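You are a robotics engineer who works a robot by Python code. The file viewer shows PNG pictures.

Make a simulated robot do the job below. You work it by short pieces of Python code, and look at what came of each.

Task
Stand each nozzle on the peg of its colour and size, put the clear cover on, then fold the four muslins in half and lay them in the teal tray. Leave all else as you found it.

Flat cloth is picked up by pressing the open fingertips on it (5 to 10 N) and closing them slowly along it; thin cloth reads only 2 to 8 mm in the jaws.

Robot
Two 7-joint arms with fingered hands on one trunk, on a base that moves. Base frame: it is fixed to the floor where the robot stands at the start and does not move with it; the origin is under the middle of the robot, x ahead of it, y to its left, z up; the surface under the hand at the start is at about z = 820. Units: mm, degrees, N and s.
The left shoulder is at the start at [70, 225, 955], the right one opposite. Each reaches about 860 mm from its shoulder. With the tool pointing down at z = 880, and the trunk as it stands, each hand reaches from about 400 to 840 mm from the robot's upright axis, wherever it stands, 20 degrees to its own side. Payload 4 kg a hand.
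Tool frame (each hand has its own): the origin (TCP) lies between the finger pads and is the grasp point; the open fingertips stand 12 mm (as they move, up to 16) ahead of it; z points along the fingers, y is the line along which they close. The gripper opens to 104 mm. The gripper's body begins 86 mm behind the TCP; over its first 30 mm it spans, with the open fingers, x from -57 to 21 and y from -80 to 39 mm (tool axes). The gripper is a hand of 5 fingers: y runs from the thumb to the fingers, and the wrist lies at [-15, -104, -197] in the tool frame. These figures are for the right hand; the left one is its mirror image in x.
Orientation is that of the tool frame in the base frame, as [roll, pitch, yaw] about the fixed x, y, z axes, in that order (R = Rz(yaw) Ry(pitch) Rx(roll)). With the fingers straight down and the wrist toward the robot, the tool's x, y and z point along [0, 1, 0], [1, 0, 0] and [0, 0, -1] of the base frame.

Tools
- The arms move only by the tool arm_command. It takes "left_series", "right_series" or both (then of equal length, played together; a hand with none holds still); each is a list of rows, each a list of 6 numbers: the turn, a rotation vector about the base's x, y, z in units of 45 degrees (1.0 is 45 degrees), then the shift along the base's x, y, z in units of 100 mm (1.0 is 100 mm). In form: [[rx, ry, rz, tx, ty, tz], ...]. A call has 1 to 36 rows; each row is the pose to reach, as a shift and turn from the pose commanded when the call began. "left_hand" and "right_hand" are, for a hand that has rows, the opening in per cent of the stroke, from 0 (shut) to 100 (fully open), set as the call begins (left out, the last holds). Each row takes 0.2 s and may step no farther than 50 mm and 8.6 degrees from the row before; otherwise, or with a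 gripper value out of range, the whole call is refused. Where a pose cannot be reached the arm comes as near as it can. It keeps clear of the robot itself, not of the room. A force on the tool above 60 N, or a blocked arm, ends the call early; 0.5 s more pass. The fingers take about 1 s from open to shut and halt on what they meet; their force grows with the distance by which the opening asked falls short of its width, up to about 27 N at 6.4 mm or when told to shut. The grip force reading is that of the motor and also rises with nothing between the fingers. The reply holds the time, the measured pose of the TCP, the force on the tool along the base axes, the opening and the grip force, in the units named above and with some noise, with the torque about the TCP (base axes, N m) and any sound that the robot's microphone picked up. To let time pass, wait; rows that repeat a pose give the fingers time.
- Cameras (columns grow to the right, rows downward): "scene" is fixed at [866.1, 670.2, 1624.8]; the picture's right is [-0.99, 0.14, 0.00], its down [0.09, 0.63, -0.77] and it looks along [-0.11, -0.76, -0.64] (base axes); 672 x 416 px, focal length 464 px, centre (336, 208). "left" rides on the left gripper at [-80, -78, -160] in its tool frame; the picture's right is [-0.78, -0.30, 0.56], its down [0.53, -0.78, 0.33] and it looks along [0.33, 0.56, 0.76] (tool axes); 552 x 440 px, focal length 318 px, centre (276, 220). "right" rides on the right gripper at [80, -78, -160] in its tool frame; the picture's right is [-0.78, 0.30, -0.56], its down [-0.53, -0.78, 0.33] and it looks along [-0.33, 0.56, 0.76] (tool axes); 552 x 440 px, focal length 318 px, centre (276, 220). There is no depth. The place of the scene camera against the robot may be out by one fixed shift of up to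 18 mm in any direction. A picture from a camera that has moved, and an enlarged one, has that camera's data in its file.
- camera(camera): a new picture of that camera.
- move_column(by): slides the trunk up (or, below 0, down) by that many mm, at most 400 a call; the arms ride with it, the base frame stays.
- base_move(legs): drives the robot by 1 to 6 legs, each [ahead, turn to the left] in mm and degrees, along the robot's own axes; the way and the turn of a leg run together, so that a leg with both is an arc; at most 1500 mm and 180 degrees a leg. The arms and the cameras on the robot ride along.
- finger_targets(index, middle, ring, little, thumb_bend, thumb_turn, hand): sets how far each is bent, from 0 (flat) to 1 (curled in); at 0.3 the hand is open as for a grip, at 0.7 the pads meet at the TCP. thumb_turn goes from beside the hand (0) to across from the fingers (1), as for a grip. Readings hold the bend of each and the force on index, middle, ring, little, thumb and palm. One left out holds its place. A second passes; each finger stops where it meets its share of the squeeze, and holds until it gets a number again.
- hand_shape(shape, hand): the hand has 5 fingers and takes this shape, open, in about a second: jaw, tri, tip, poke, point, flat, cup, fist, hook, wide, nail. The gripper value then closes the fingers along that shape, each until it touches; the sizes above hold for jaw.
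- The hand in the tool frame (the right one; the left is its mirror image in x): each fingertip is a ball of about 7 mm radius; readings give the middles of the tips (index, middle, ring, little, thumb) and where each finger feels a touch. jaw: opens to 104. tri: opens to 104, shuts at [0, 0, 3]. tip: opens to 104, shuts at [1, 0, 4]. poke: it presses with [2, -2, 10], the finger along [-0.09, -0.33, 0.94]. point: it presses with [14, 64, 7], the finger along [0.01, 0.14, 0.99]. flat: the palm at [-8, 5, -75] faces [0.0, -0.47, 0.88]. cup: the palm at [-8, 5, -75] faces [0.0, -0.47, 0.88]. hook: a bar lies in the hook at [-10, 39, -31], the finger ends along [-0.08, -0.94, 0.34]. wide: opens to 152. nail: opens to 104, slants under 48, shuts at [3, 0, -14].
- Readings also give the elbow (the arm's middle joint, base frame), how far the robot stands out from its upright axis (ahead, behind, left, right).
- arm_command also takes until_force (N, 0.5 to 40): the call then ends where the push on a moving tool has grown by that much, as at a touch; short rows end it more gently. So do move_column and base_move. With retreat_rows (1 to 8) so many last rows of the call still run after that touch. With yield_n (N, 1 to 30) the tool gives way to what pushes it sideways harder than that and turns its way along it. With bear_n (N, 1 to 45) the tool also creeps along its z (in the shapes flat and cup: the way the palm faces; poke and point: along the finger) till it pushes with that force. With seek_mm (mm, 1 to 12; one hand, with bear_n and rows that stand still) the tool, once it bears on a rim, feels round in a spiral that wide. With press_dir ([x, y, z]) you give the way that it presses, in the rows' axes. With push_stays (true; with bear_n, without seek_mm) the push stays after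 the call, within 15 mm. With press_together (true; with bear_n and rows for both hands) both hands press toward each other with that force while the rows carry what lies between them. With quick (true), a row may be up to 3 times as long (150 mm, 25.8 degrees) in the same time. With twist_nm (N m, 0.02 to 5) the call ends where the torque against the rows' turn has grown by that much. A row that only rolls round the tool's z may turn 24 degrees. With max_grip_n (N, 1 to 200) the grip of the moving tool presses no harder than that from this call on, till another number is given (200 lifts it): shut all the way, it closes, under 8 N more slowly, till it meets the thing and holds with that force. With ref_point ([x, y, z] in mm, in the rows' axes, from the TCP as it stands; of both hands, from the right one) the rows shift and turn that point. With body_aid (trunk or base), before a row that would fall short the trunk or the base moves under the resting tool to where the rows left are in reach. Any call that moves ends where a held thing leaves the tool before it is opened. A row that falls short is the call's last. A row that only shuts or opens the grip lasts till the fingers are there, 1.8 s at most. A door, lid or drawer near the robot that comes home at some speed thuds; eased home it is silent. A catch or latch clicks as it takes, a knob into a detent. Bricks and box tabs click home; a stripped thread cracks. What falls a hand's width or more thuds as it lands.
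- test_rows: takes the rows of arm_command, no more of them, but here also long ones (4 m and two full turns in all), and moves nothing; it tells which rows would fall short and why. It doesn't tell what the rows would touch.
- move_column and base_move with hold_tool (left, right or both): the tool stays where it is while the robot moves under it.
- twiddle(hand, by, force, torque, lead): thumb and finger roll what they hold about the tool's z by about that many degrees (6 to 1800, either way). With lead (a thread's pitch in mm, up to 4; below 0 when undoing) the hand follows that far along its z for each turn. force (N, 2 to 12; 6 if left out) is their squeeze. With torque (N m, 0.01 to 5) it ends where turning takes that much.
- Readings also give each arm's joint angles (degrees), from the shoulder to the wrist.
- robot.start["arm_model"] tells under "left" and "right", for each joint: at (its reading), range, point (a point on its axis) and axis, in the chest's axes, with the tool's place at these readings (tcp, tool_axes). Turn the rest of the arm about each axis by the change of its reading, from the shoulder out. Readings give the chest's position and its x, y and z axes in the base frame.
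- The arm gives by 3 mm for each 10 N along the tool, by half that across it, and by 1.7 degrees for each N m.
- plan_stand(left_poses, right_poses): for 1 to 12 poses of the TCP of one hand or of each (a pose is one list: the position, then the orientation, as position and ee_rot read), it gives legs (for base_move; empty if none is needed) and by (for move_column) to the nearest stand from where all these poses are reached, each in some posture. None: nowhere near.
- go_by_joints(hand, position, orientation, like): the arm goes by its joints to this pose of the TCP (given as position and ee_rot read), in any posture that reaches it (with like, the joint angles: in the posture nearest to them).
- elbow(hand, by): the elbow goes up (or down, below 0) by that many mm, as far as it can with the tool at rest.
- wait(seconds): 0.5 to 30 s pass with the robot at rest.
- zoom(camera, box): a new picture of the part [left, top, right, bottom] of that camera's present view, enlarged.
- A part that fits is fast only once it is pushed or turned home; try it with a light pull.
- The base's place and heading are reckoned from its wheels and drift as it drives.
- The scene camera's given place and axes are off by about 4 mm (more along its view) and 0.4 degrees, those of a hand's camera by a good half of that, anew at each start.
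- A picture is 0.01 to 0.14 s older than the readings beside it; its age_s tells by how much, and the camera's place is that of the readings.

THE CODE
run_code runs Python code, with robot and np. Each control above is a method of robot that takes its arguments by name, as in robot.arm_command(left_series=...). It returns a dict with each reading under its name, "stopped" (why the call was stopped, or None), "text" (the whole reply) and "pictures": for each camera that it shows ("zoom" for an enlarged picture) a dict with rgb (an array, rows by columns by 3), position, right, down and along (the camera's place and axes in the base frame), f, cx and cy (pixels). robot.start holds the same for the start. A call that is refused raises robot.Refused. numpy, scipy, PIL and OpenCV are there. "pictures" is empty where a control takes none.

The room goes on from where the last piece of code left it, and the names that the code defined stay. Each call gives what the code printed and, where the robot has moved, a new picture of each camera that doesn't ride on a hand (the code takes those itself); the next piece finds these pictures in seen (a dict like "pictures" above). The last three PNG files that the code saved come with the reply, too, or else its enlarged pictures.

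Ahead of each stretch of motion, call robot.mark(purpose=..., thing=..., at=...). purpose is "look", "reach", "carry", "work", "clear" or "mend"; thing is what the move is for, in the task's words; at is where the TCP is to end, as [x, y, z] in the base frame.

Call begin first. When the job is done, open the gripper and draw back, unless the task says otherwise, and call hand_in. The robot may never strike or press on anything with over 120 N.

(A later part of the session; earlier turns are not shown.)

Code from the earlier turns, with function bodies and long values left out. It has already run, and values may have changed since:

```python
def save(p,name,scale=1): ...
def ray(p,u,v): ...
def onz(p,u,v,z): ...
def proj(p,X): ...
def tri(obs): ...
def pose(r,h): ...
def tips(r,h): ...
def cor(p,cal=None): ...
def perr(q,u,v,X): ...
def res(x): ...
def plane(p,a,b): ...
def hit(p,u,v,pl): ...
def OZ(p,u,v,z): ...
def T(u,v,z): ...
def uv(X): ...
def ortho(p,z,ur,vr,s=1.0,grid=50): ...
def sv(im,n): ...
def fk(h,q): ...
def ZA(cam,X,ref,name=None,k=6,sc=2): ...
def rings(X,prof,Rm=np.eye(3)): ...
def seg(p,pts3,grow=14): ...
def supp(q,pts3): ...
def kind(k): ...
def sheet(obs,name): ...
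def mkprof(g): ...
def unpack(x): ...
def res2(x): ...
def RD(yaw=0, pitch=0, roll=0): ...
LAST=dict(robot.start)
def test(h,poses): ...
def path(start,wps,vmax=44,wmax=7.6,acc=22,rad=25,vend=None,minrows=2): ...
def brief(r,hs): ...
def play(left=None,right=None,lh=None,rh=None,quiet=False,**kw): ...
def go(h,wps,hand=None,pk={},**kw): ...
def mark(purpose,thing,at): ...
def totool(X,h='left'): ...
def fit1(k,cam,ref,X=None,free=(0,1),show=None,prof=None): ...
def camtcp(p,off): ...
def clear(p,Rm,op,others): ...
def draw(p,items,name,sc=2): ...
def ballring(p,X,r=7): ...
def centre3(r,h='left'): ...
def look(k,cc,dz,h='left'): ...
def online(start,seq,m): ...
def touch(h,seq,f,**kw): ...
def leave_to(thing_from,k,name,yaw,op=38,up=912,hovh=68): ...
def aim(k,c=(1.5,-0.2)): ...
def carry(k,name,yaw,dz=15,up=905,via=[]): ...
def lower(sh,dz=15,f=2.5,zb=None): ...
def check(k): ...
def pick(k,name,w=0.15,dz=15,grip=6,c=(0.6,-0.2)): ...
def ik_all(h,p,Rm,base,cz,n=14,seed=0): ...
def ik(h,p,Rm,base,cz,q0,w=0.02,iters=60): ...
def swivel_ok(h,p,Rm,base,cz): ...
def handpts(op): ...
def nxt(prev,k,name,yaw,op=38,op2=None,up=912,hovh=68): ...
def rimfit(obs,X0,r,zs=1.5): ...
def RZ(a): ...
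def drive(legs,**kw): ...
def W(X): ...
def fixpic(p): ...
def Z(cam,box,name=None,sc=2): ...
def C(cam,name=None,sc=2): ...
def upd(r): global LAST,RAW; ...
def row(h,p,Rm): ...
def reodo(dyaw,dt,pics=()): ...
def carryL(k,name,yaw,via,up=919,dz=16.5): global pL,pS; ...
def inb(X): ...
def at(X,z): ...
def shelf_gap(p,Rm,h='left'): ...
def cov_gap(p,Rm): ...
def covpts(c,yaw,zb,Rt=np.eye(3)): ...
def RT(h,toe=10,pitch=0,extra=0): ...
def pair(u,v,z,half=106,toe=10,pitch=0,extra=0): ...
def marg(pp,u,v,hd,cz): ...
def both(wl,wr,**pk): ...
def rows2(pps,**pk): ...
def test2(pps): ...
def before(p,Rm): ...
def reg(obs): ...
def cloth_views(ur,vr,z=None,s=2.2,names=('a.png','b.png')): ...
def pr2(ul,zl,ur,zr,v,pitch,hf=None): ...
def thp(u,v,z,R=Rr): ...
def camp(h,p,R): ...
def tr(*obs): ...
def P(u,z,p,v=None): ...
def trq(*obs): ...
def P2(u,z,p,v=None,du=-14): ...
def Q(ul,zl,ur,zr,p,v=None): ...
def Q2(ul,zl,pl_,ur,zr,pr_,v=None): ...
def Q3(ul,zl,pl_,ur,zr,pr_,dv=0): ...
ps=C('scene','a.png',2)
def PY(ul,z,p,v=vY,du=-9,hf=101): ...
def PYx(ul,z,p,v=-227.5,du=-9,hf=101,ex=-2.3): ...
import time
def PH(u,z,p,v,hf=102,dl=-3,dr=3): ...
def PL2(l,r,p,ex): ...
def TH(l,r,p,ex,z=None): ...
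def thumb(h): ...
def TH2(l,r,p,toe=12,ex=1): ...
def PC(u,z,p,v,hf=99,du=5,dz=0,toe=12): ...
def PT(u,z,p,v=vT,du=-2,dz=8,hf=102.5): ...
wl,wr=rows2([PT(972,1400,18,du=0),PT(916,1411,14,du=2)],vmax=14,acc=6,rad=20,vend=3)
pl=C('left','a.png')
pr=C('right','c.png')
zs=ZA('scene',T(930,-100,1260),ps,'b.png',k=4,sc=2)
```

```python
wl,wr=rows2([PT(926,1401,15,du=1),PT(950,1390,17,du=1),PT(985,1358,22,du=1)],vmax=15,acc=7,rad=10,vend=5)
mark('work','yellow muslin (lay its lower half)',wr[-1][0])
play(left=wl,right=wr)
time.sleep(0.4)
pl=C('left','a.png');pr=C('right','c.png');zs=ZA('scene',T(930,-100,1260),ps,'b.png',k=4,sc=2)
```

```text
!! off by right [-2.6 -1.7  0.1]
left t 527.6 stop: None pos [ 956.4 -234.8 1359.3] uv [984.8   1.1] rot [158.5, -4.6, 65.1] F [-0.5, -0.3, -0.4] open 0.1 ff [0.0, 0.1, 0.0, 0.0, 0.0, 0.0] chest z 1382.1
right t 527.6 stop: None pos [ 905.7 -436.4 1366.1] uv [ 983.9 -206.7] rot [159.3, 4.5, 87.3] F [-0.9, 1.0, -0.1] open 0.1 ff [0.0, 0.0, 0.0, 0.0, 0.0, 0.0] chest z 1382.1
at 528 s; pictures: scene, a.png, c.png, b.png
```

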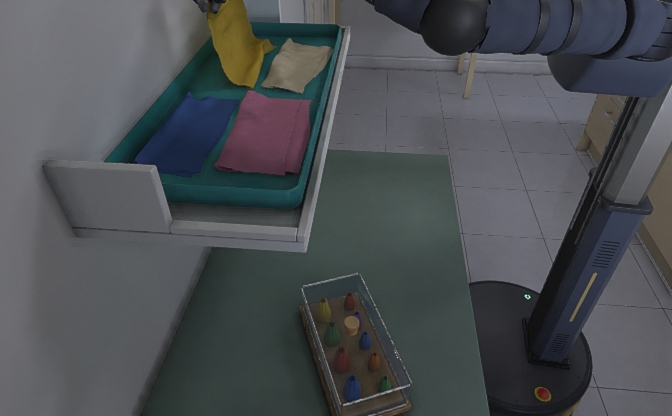

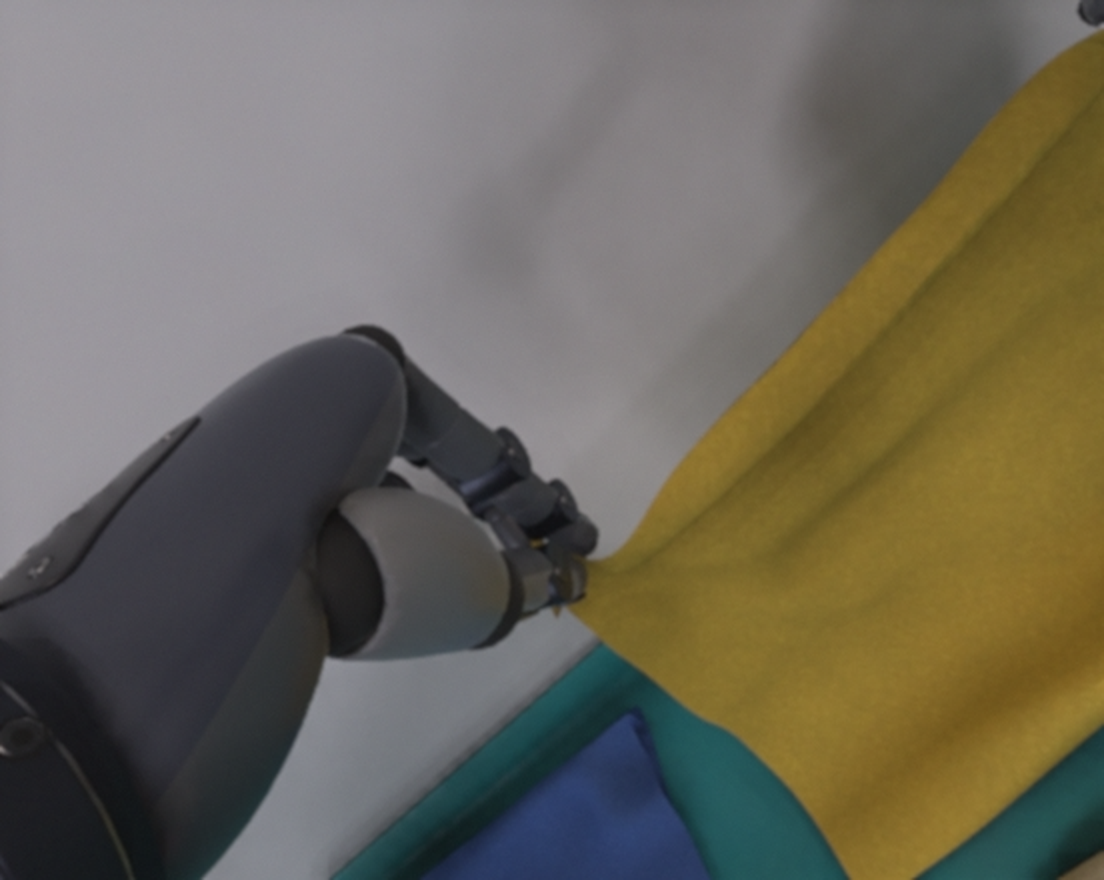

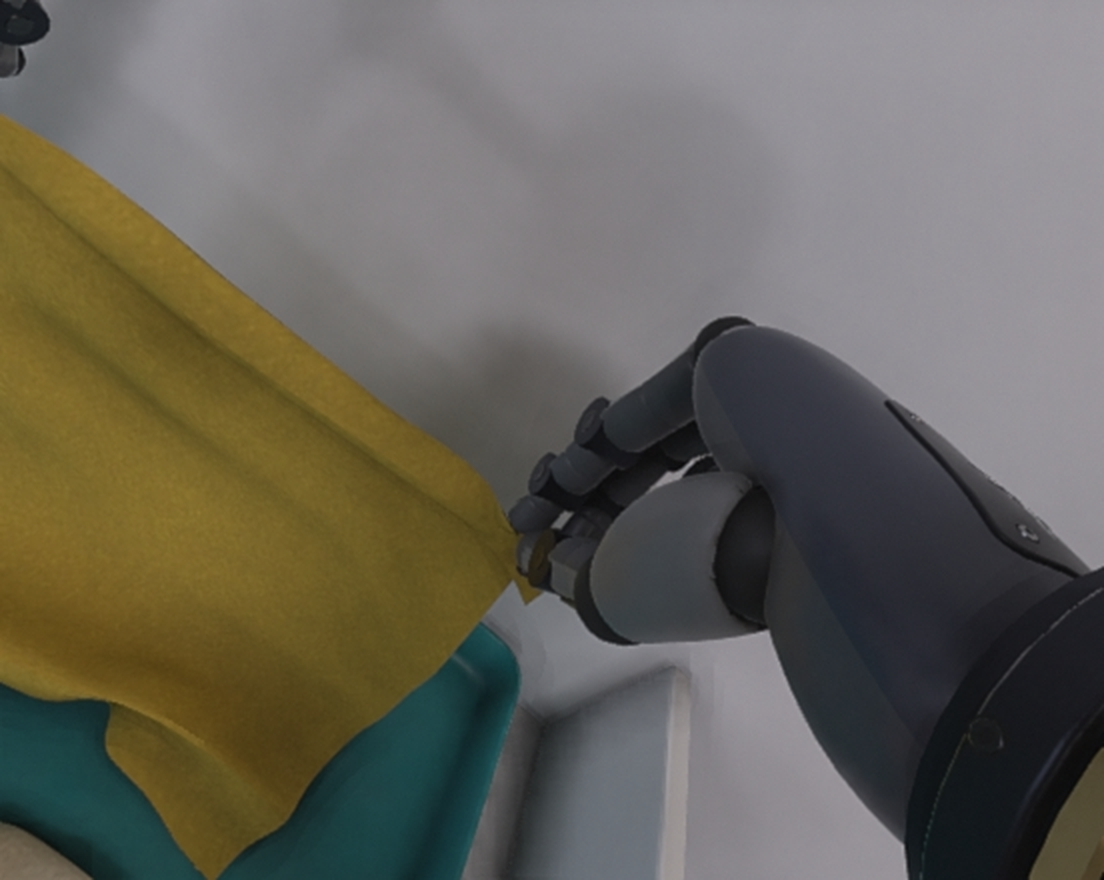

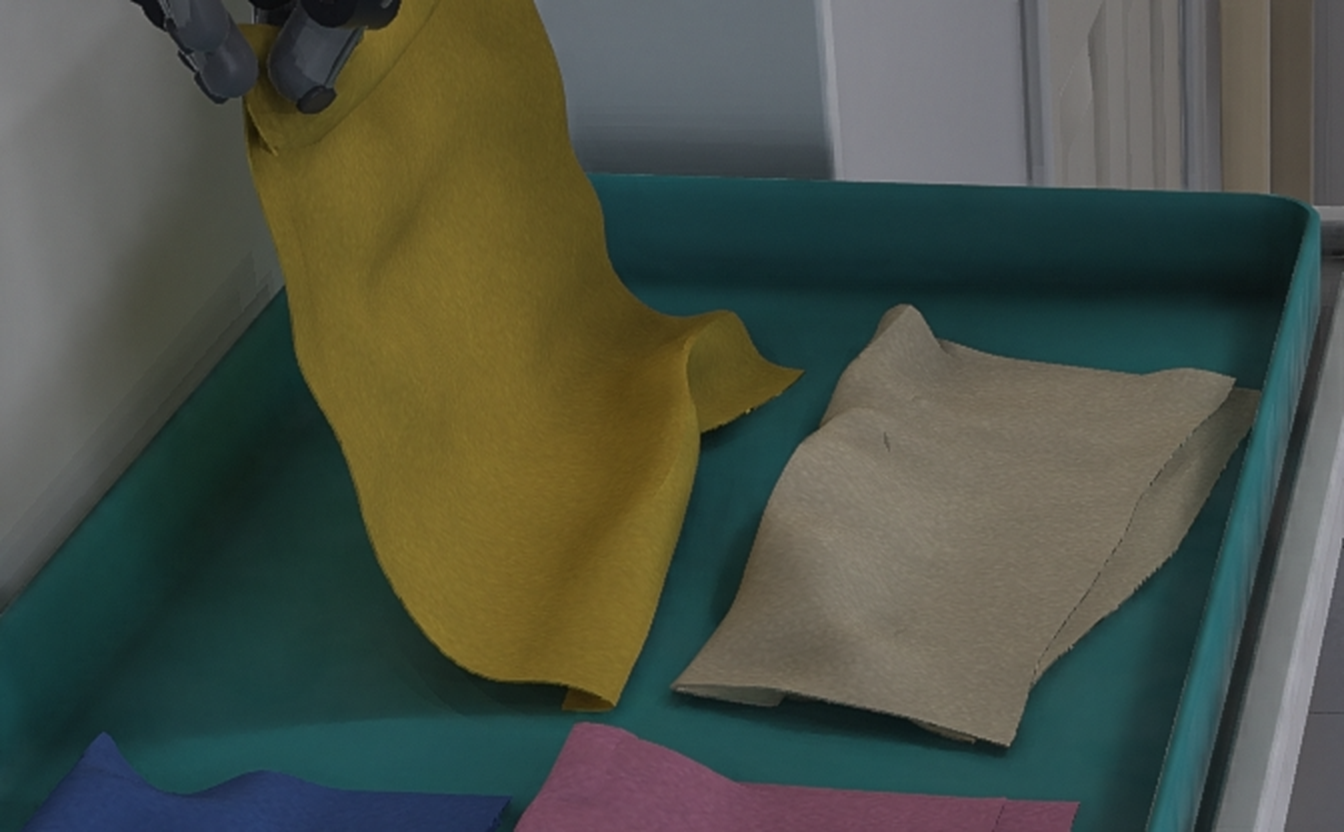

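```python
wl,wr=rows2([PT(1020,1354,27,du=-2)],vmax=7,acc=5,vend=3)
mark('work','yellow muslin (lay its lower half)',wr[-1][0])
play(left=wl,right=wr)
time.sleep(0.4)
pl=C('left','a.png');pr=C('right','c.png');zs=ZA('scene',T(950,-100,1260),ps,'b.png',k=4,sc=2)
```

```text
left t 529.9 stop: None pos [ 990.  -242.3 1354. ] uv [1019.2    1.9] rot [153.7, -5.6, 65.5] F [-0.4, 0.8, -0.6] open 0.1 ff [0.1, 0.0, 0.0, 0.0, 0.0, 0.1] chest z 1382.0
right t 529.9 stop: None pos [ 937.1 -441.8 1361. ] uv [1015.6 -204.5] rot [154.3, 5.4, 87.1] F [0.1, 0.0, -0.2] open 0.1 ff [0.0, 0.1, 0.0, 0.0, 0.0, 0.0] chest z 1382.0
at 530 s; pictures: scene, a.png, c.png, b.png
```

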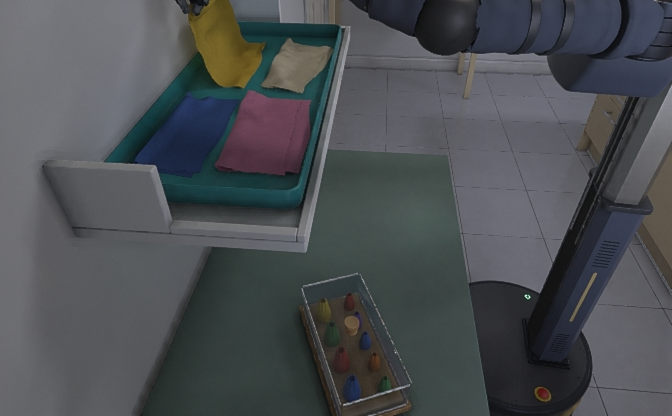

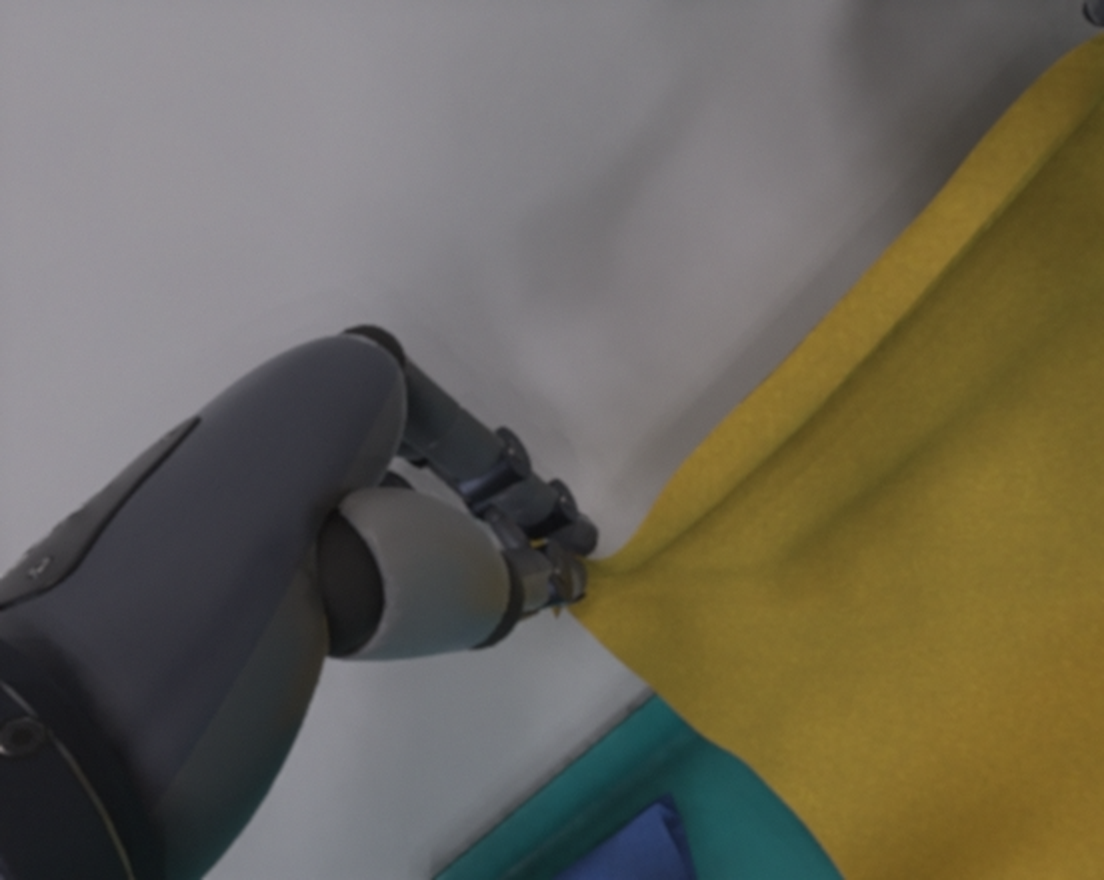

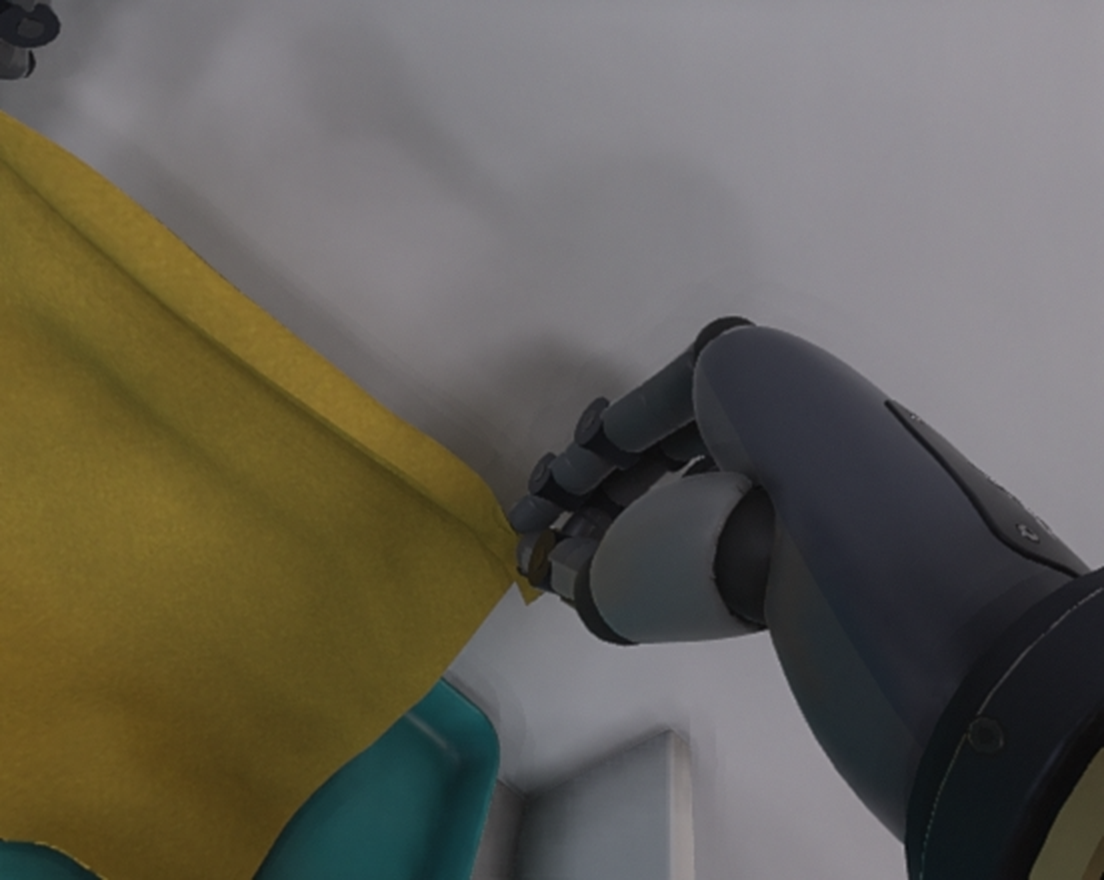

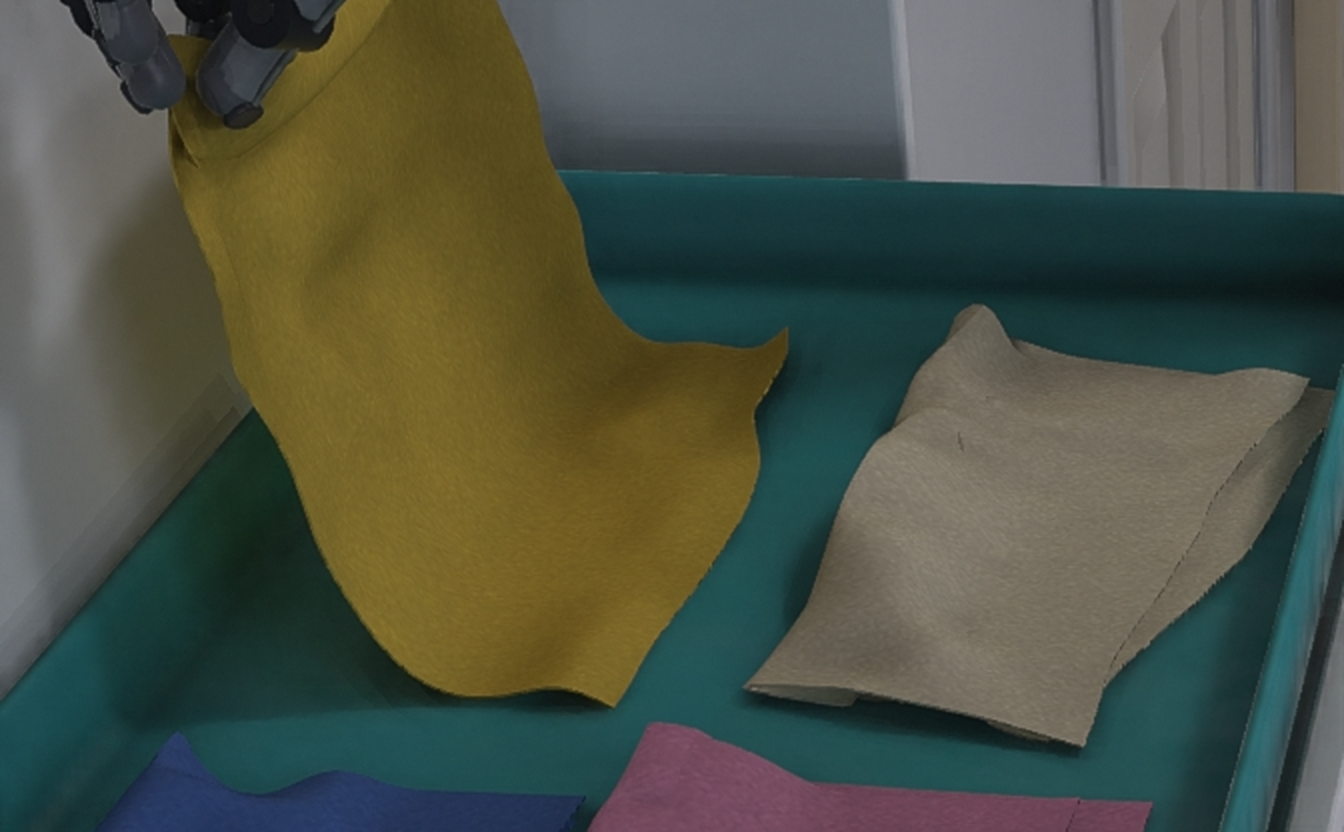

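```python
for x,y in [(613,708),(660,635),(750,510),(757,410),(787,327)]: print((x,y),uv(OZ(zs,x/2,y/2,1204)).round(0))
wps=[PT(1029,1332,29,du=-2),PT(1028,1302,28,du=-2,dz=6),PT(1004,1274,20,du=-2,dz=4),PT(986,1250,12,du=-2,dz=2)]
wl,wr=rows2(wps,vmax=15,acc=8,rad=18,vend=5)
r=robot.test_rows(left_series=[row('left',*q) for q in wl],right_series=[row('right',*q) for q in wr]);print(r['text'][:60])
if r['text'].startswith('every'):
    mark('work','yellow muslin (fold)',wr[-1][0])
    play(left=wl,right=wr)
    time.sleep(0.3)
    cloth_views((890,1080),(-260,60),z=1206);pl=C('left');pr=C('right','c.png');zs=ZA('scene',T(980,-80,1240),ps,'b.png',k=5,sc=2)
```

```text
(613, 708) [ 945.   15. 1204.]
(660, 635) [ 943.  -29. 1204.]
(750, 510) [ 937. -111. 1204.]
(757, 410) [ 951. -183. 1204.]
(787, 327) [ 957. -250. 1204.]
every row is in reach
left fingertips at the last pose, as n
left t 532.7 stop: None pos [ 956.6 -233.4 1251.4] uv [984.7   2.5] rot [168.5, -2.7, 64.5] F [0.3, -0.9, -1.0] open 0.1 ff [0.0, 0.0, 0.1, 0.1, 0.0, 0.0] chest z 1381.8
right t 532.7 stop: None pos [ 904.6 -435.8 1250.2] uv [ 982.7 -206.4] rot [168.6, 2.6, 88.1] F [0.1, -0.7, 0.4] open 0.1 ff [0.0, 0.1, 0.1, 0.0, 0.1, 0.0] chest z 1381.8
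at 533 s; pictures: scene, a.png, c.png, b.png
```

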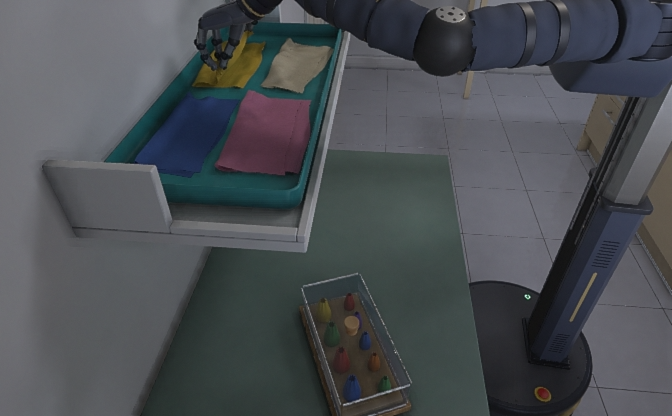

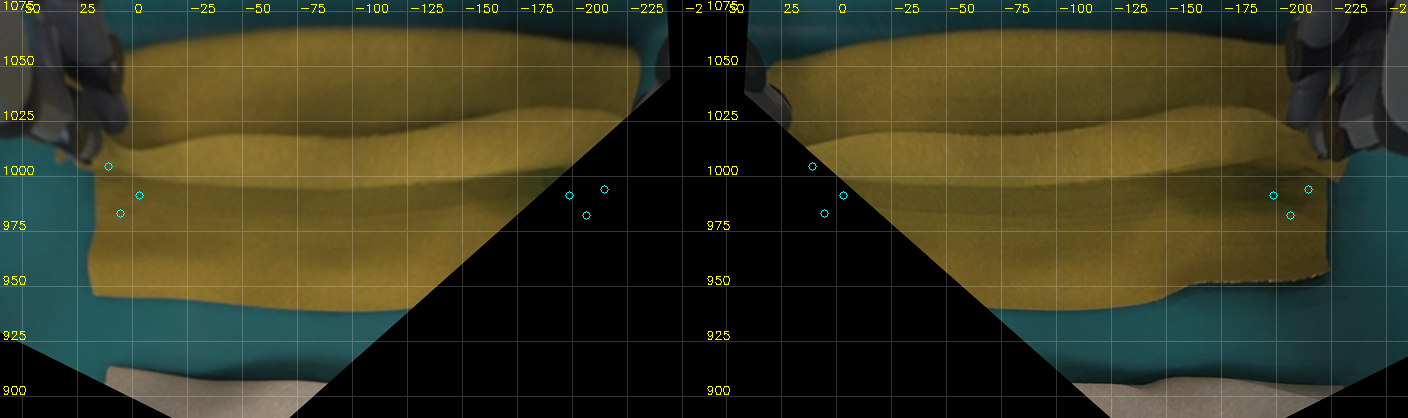

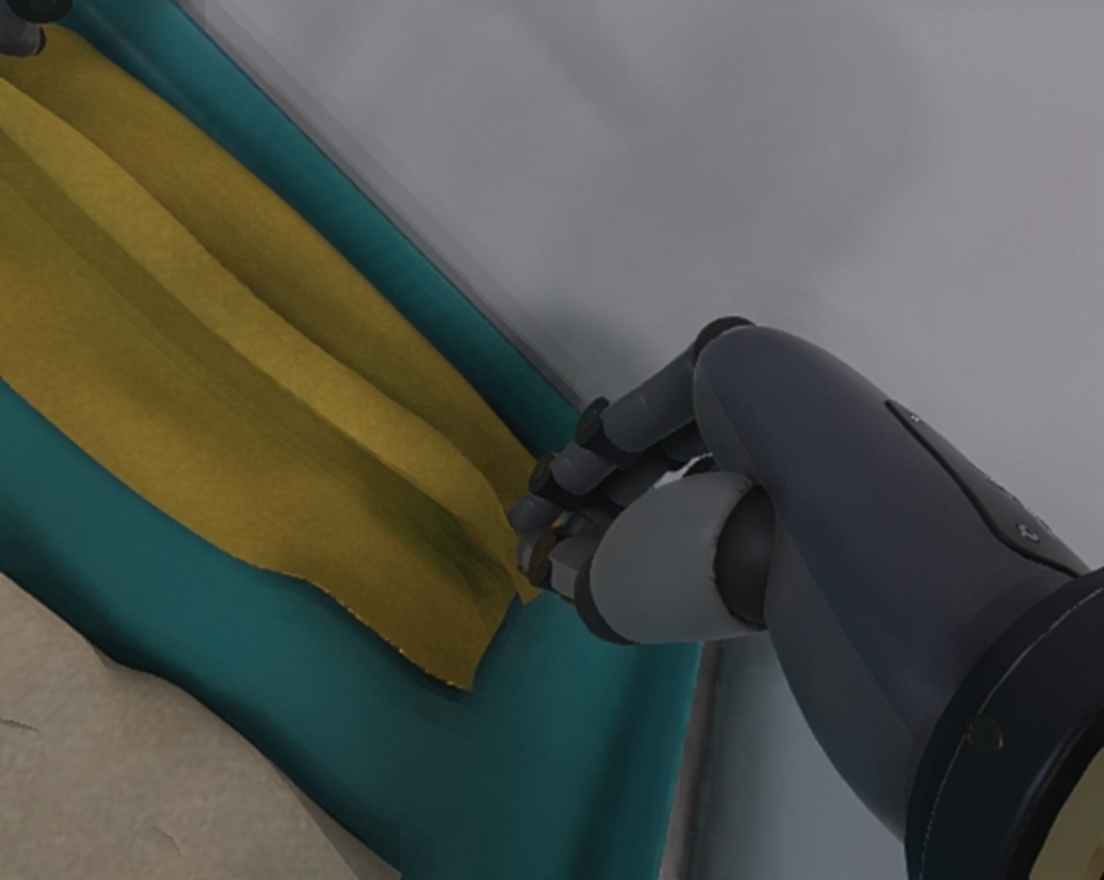

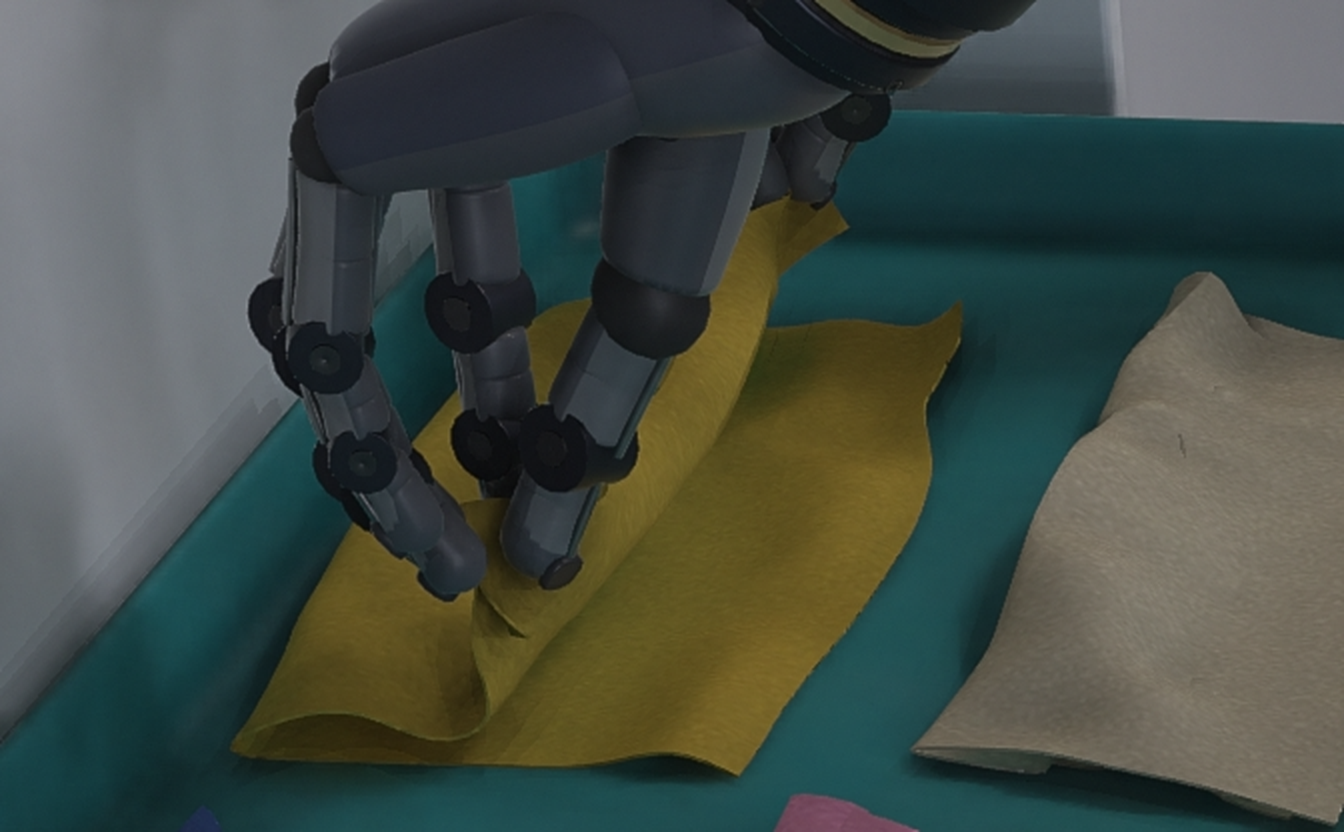

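```python
print('TL',tr((pl,556,613),(zs,525,636)));print('TR',tr((pr,525,603),(zs,848,228)));print('LR',tr((pr,472,690),(zs,961,301)))
print('LL',uv(OZ(zs,740/2,775/2,1204)).round(0),'fold L',uv(OZ(zs,232/2,750/2,1206)).round(0))
for h in ('left','right'): print(uv(tips(LAST,h)).round(0).tolist())
save(pl,'a.png',2)
```

```text
TL (array([ 985.1,   17.7, 1233.9]), [0.7, 0.7])
TR (array([ 975.3, -215.4, 1233.5]), [1.0, 1.0])
LR (array([ 951.4, -220.8, 1214.9]), [1.0, 1.0])
LL [ 946.   14. 1204.] fold L [1050.   16. 1206.]
[[991.0, -4.0, 1247.0], [1004.0, 11.0, 1252.0], [993.0, 29.0, 1254.0], [995.0, 42.0, 1266.0], [983.0, 5.0, 1248.0]]
[[991.0, -199.0, 1248.0], [994.0, -215.0, 1251.0], [993.0, -232.0, 1252.0], [995.0, -247.0, 1265.0], [982.0, -207.0, 1249.0]]
at 533 s; pictures: a.png
```

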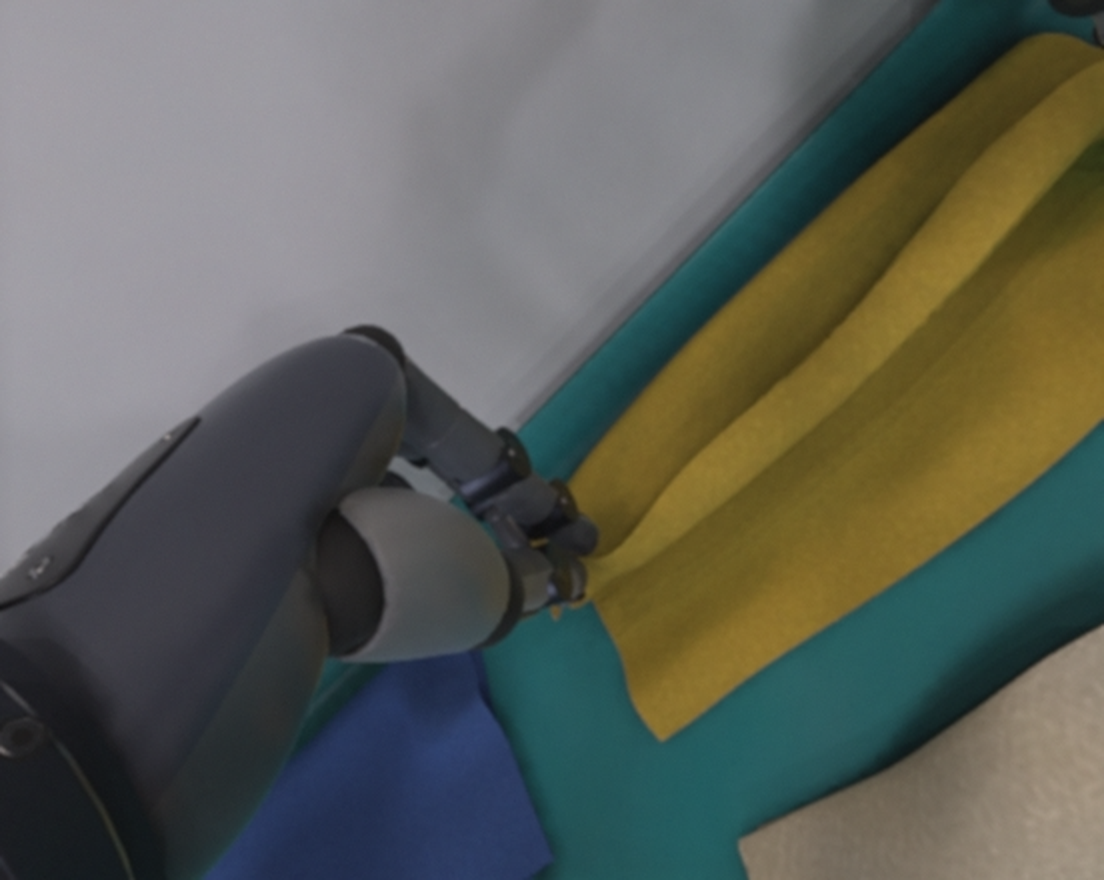

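```python
wps=[PT(966,1238,9,du=3,dz=2,v=-103),PT(958,1228,7,du=5,dz=1,v=-103),PT(965,1219,6,du=5,dz=0,v=-103)]
wl,wr=rows2(wps,vmax=11,acc=7,rad=5,vend=4)
mark('work','yellow muslin (fold)',wr[-1][0])
play(left=wl,right=wr)
for h in ('left','right'): print(uv(tips(LAST,h)).round(0).tolist())
cloth_views((890,1080),(-260,60),z=1206);pl=C('left');pr=C('right','c.png');zs=ZA('scene',T(980,-80,1230),ps,'b.png',k=5,sc=2)
```

```text
left t 535.0 stop: None pos [ 935.4 -230.7 1219.7] uv [963.4   0.1] rot [174.3, -1.4, 64.2] F [-0.3, -1.8, 1.5] open 0.1 ff [0.0, 0.1, 0.1, 0.0, 0.0, 0.0] chest z 1383.4
right t 535.0 stop: None pos [ 890.7 -432.3 1220. ] uv [ 968.3 -206.3] rot [175.0, 1.3, 88.3] F [0.4, 2.5, 1.6] open 0.1 ff [0.0, 0.0, 0.1, 0.0, 0.0, 0.1] chest z 1383.4
[[969.0, -6.0, 1215.0], [983.0, 8.0, 1218.0], [972.0, 27.0, 1221.0], [976.0, 40.0, 1233.0], [963.0, 3.0, 1217.0]]
[[977.0, -199.0, 1217.0], [980.0, -215.0, 1218.0], [979.0, -232.0, 1221.0], [982.0, -247.0, 1233.0], [968.0, -206.0, 1220.0]]
at 535 s; pictures: scene, a.png, c.png, b.png
```

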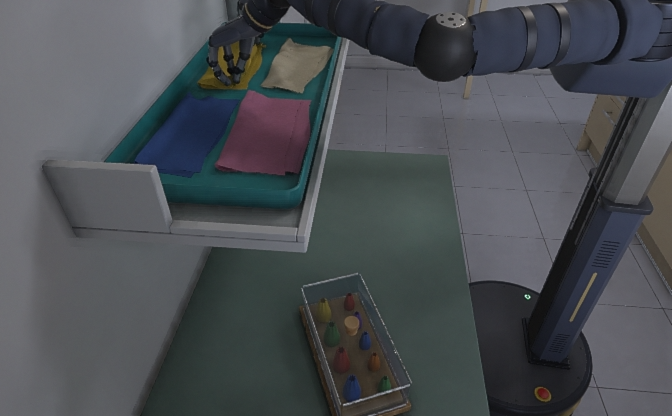

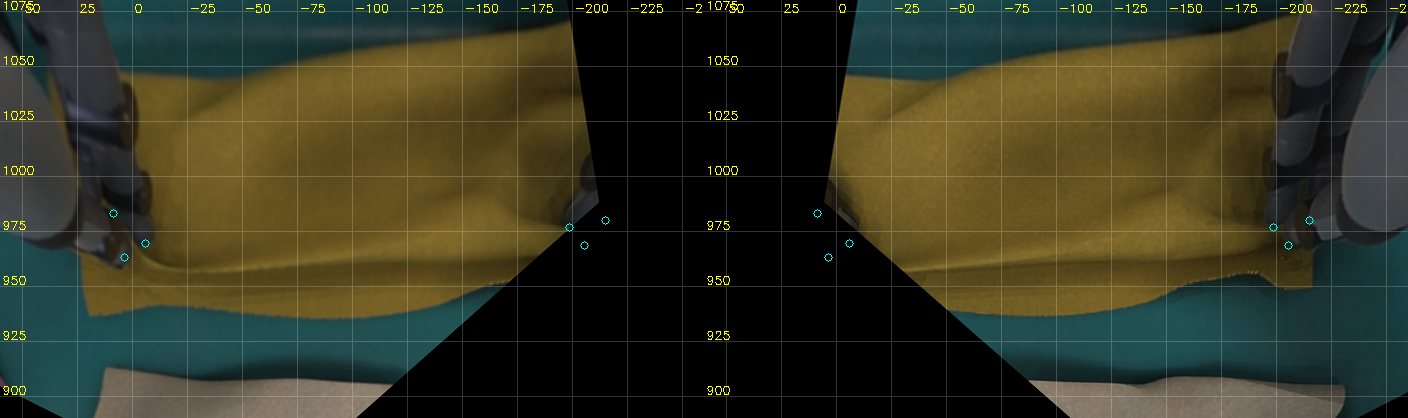

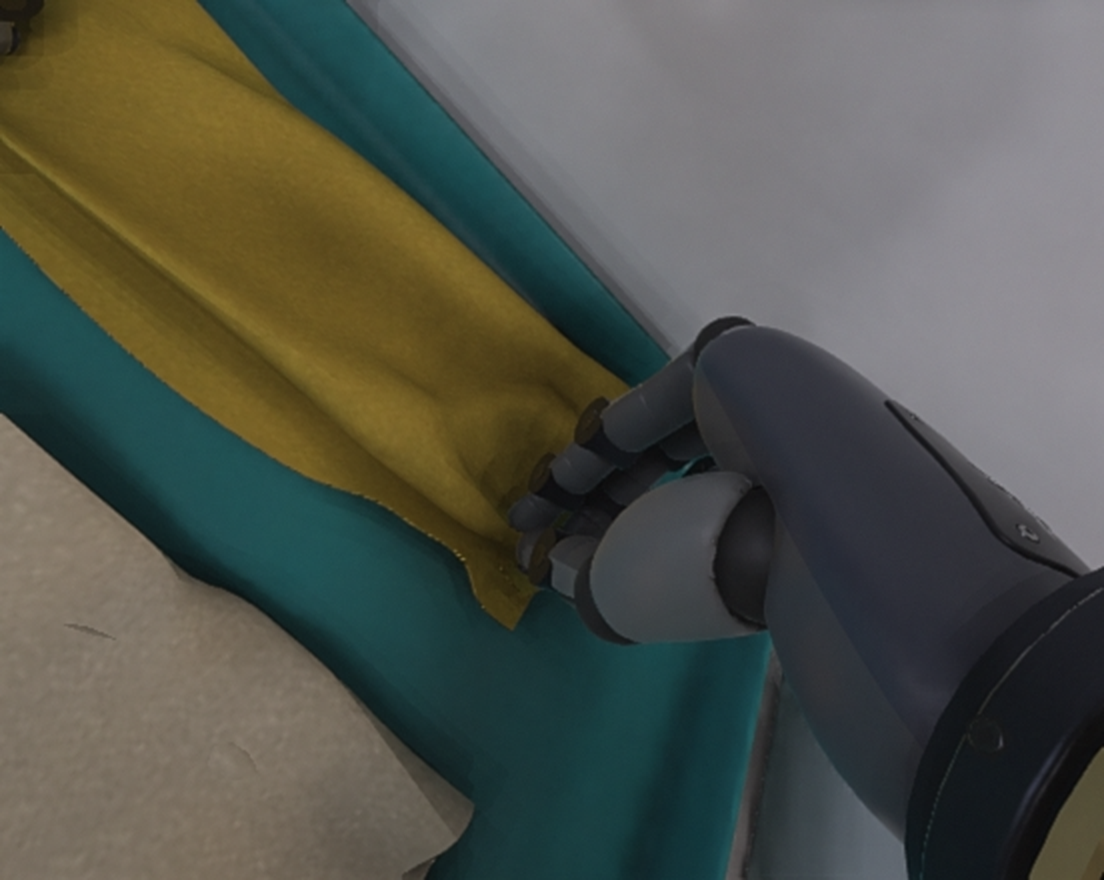

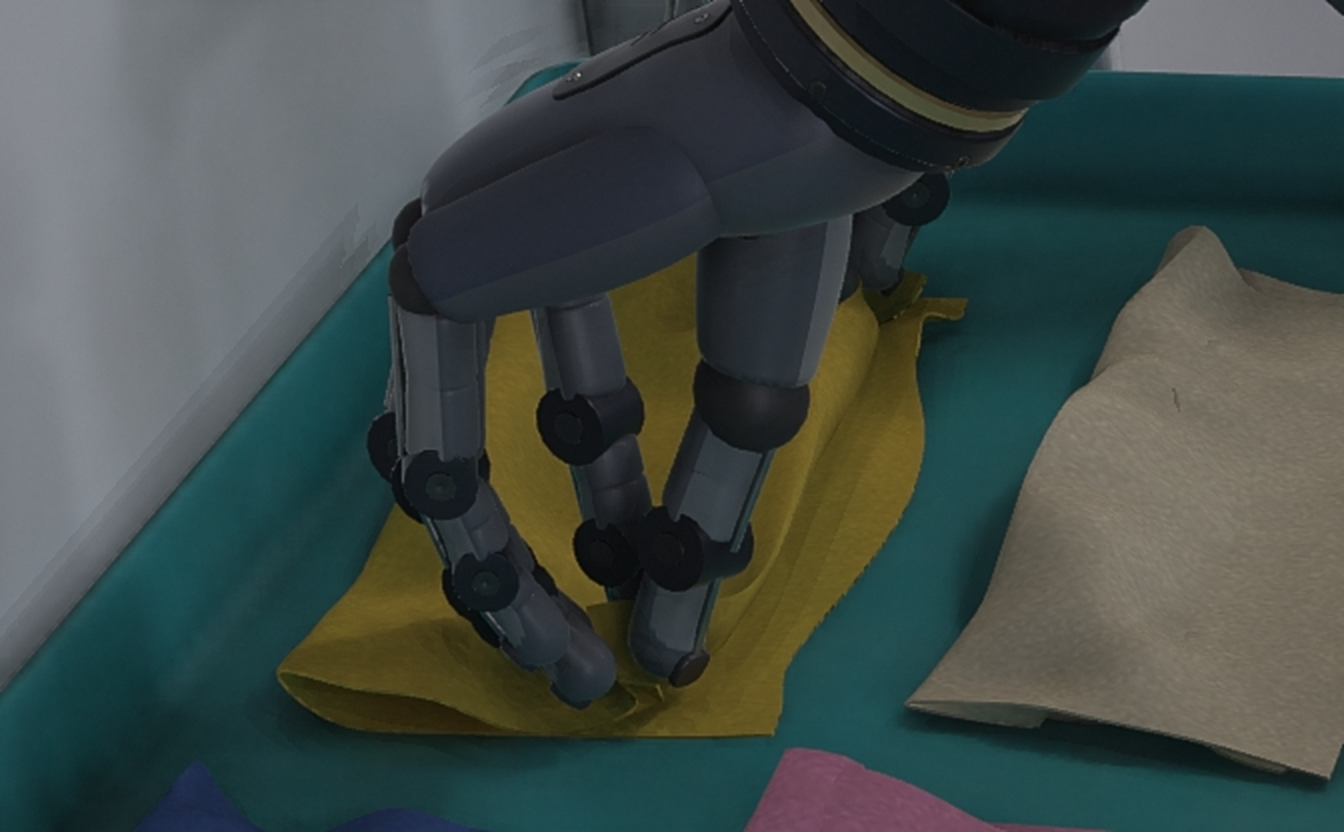

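```python
wps=[PT(963,1233,3,du=5,dz=0,v=-103,hf=102),PT(955,1239,-2,du=6,dz=0,v=-103,hf=102)]
wl,wr=rows2(wps,vmax=11,acc=7,rad=5,vend=4)
r=robot.test_rows(left_series=[row('left',*q) for q in wl],right_series=[row('right',*q) for q in wr]);print(r['text'][:60])
if r['text'].startswith('every'):
    mark('mend','yellow muslin (hem leaning under)',wr[-1][0])
    play(left=wl,right=wr)
    cloth_views((890,1080),(-260,60),z=1206);pl=C('left');pr=C('right','c.png');zs=ZA('scene',T(980,-80,1230),ps,'b.png',k=5,sc=2)
```

```text
right hand would fall short: row 2, 3, 4 (row 2: the arm is
at 535 s; pictures: scene
```

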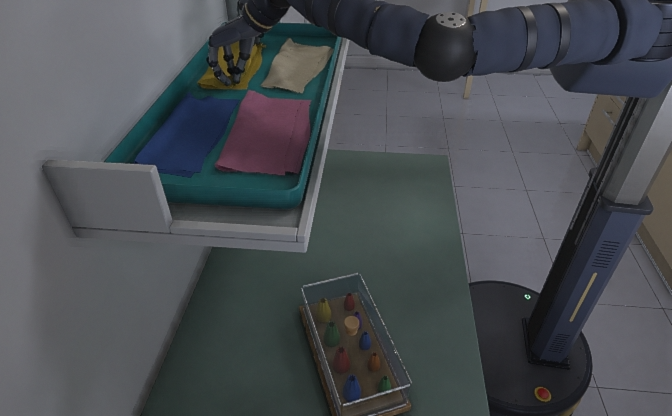

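```python
print(r['text'][:400])
wps=[PT(963,1233,6,du=5,dz=0,v=-103,hf=102),PT(954,1239,5,du=6,dz=0,v=-103,hf=102)]
wl,wr=rows2(wps,vmax=11,acc=7,rad=5,vend=4)
ex=[PT(958,1229,6,du=6,dz=0,v=-103,hf=102),PT(974,1218,9,du=6,dz=0,v=-103,hf=102)]
r=robot.test_rows(left_series=[row('left',*q) for q in wl+[e['left'] for e in ex]],right_series=[row('right',*q) for q in wr+[e['right'] for e in ex]]);print(r['text'][:200])
if r['text'].startswith('every'):
    mark('mend','yellow muslin (hem leaning under)',wr[-1][0])
    play(left=wl,right=wr)
    cloth_views((890,1080),(-260,60),z=1206);pl=C('left');pr=C('right','c.png');zs=ZA('scene',T(980,-80,1230),ps,'b.png',k=5,sc=2)
```

```text
right hand would fall short: row 2, 3, 4 (row 2: the arm is stretched; short by 7.0 mm and 1.0 degrees; no clear posture reaches the last pose from here; it does with the base 100.0 mm ahead and 0.0 to the left; it does with the tool turned by [-1.0, -30.0, 0.0] degrees about the base axes; with body_aid the robot looks for a place from which the rows are in reach)
left fingertips at the last pose
every row is in reach
left fingertips at the last pose, as now bent (base frame): [[939.0, -236.0, 1214.0], [955.0, -225.0, 1218.0], [949.0, -205.0, 1220.0], [955.0, -192.0, 1232.0], [934.0, -225.0, 1
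left t 536.9 stop: None pos [ 926.  -229.5 1239. ] uv [954.  -1.] rot [175.2, -1.0, 64.2] F [-0.2, -0.4, 0.2] open 0.1 ff [0.0, 0.0, 0.1, 0.1, 0.0, 0.0] chest z 1381.9
right t 536.9 stop: None pos [ 882.7 -430.8 1238.6] uv [ 960.2 -206.8] rot [175.7, 0.9, 88.4] F [-0.1, -0.1, -0.4] open 0.1 ff [0.1, 0.0, 0.0, 0.0, 0.0, 0.0] chest z 1381.9
at 537 s; pictures: scene, a.png, c.png, b.png
```

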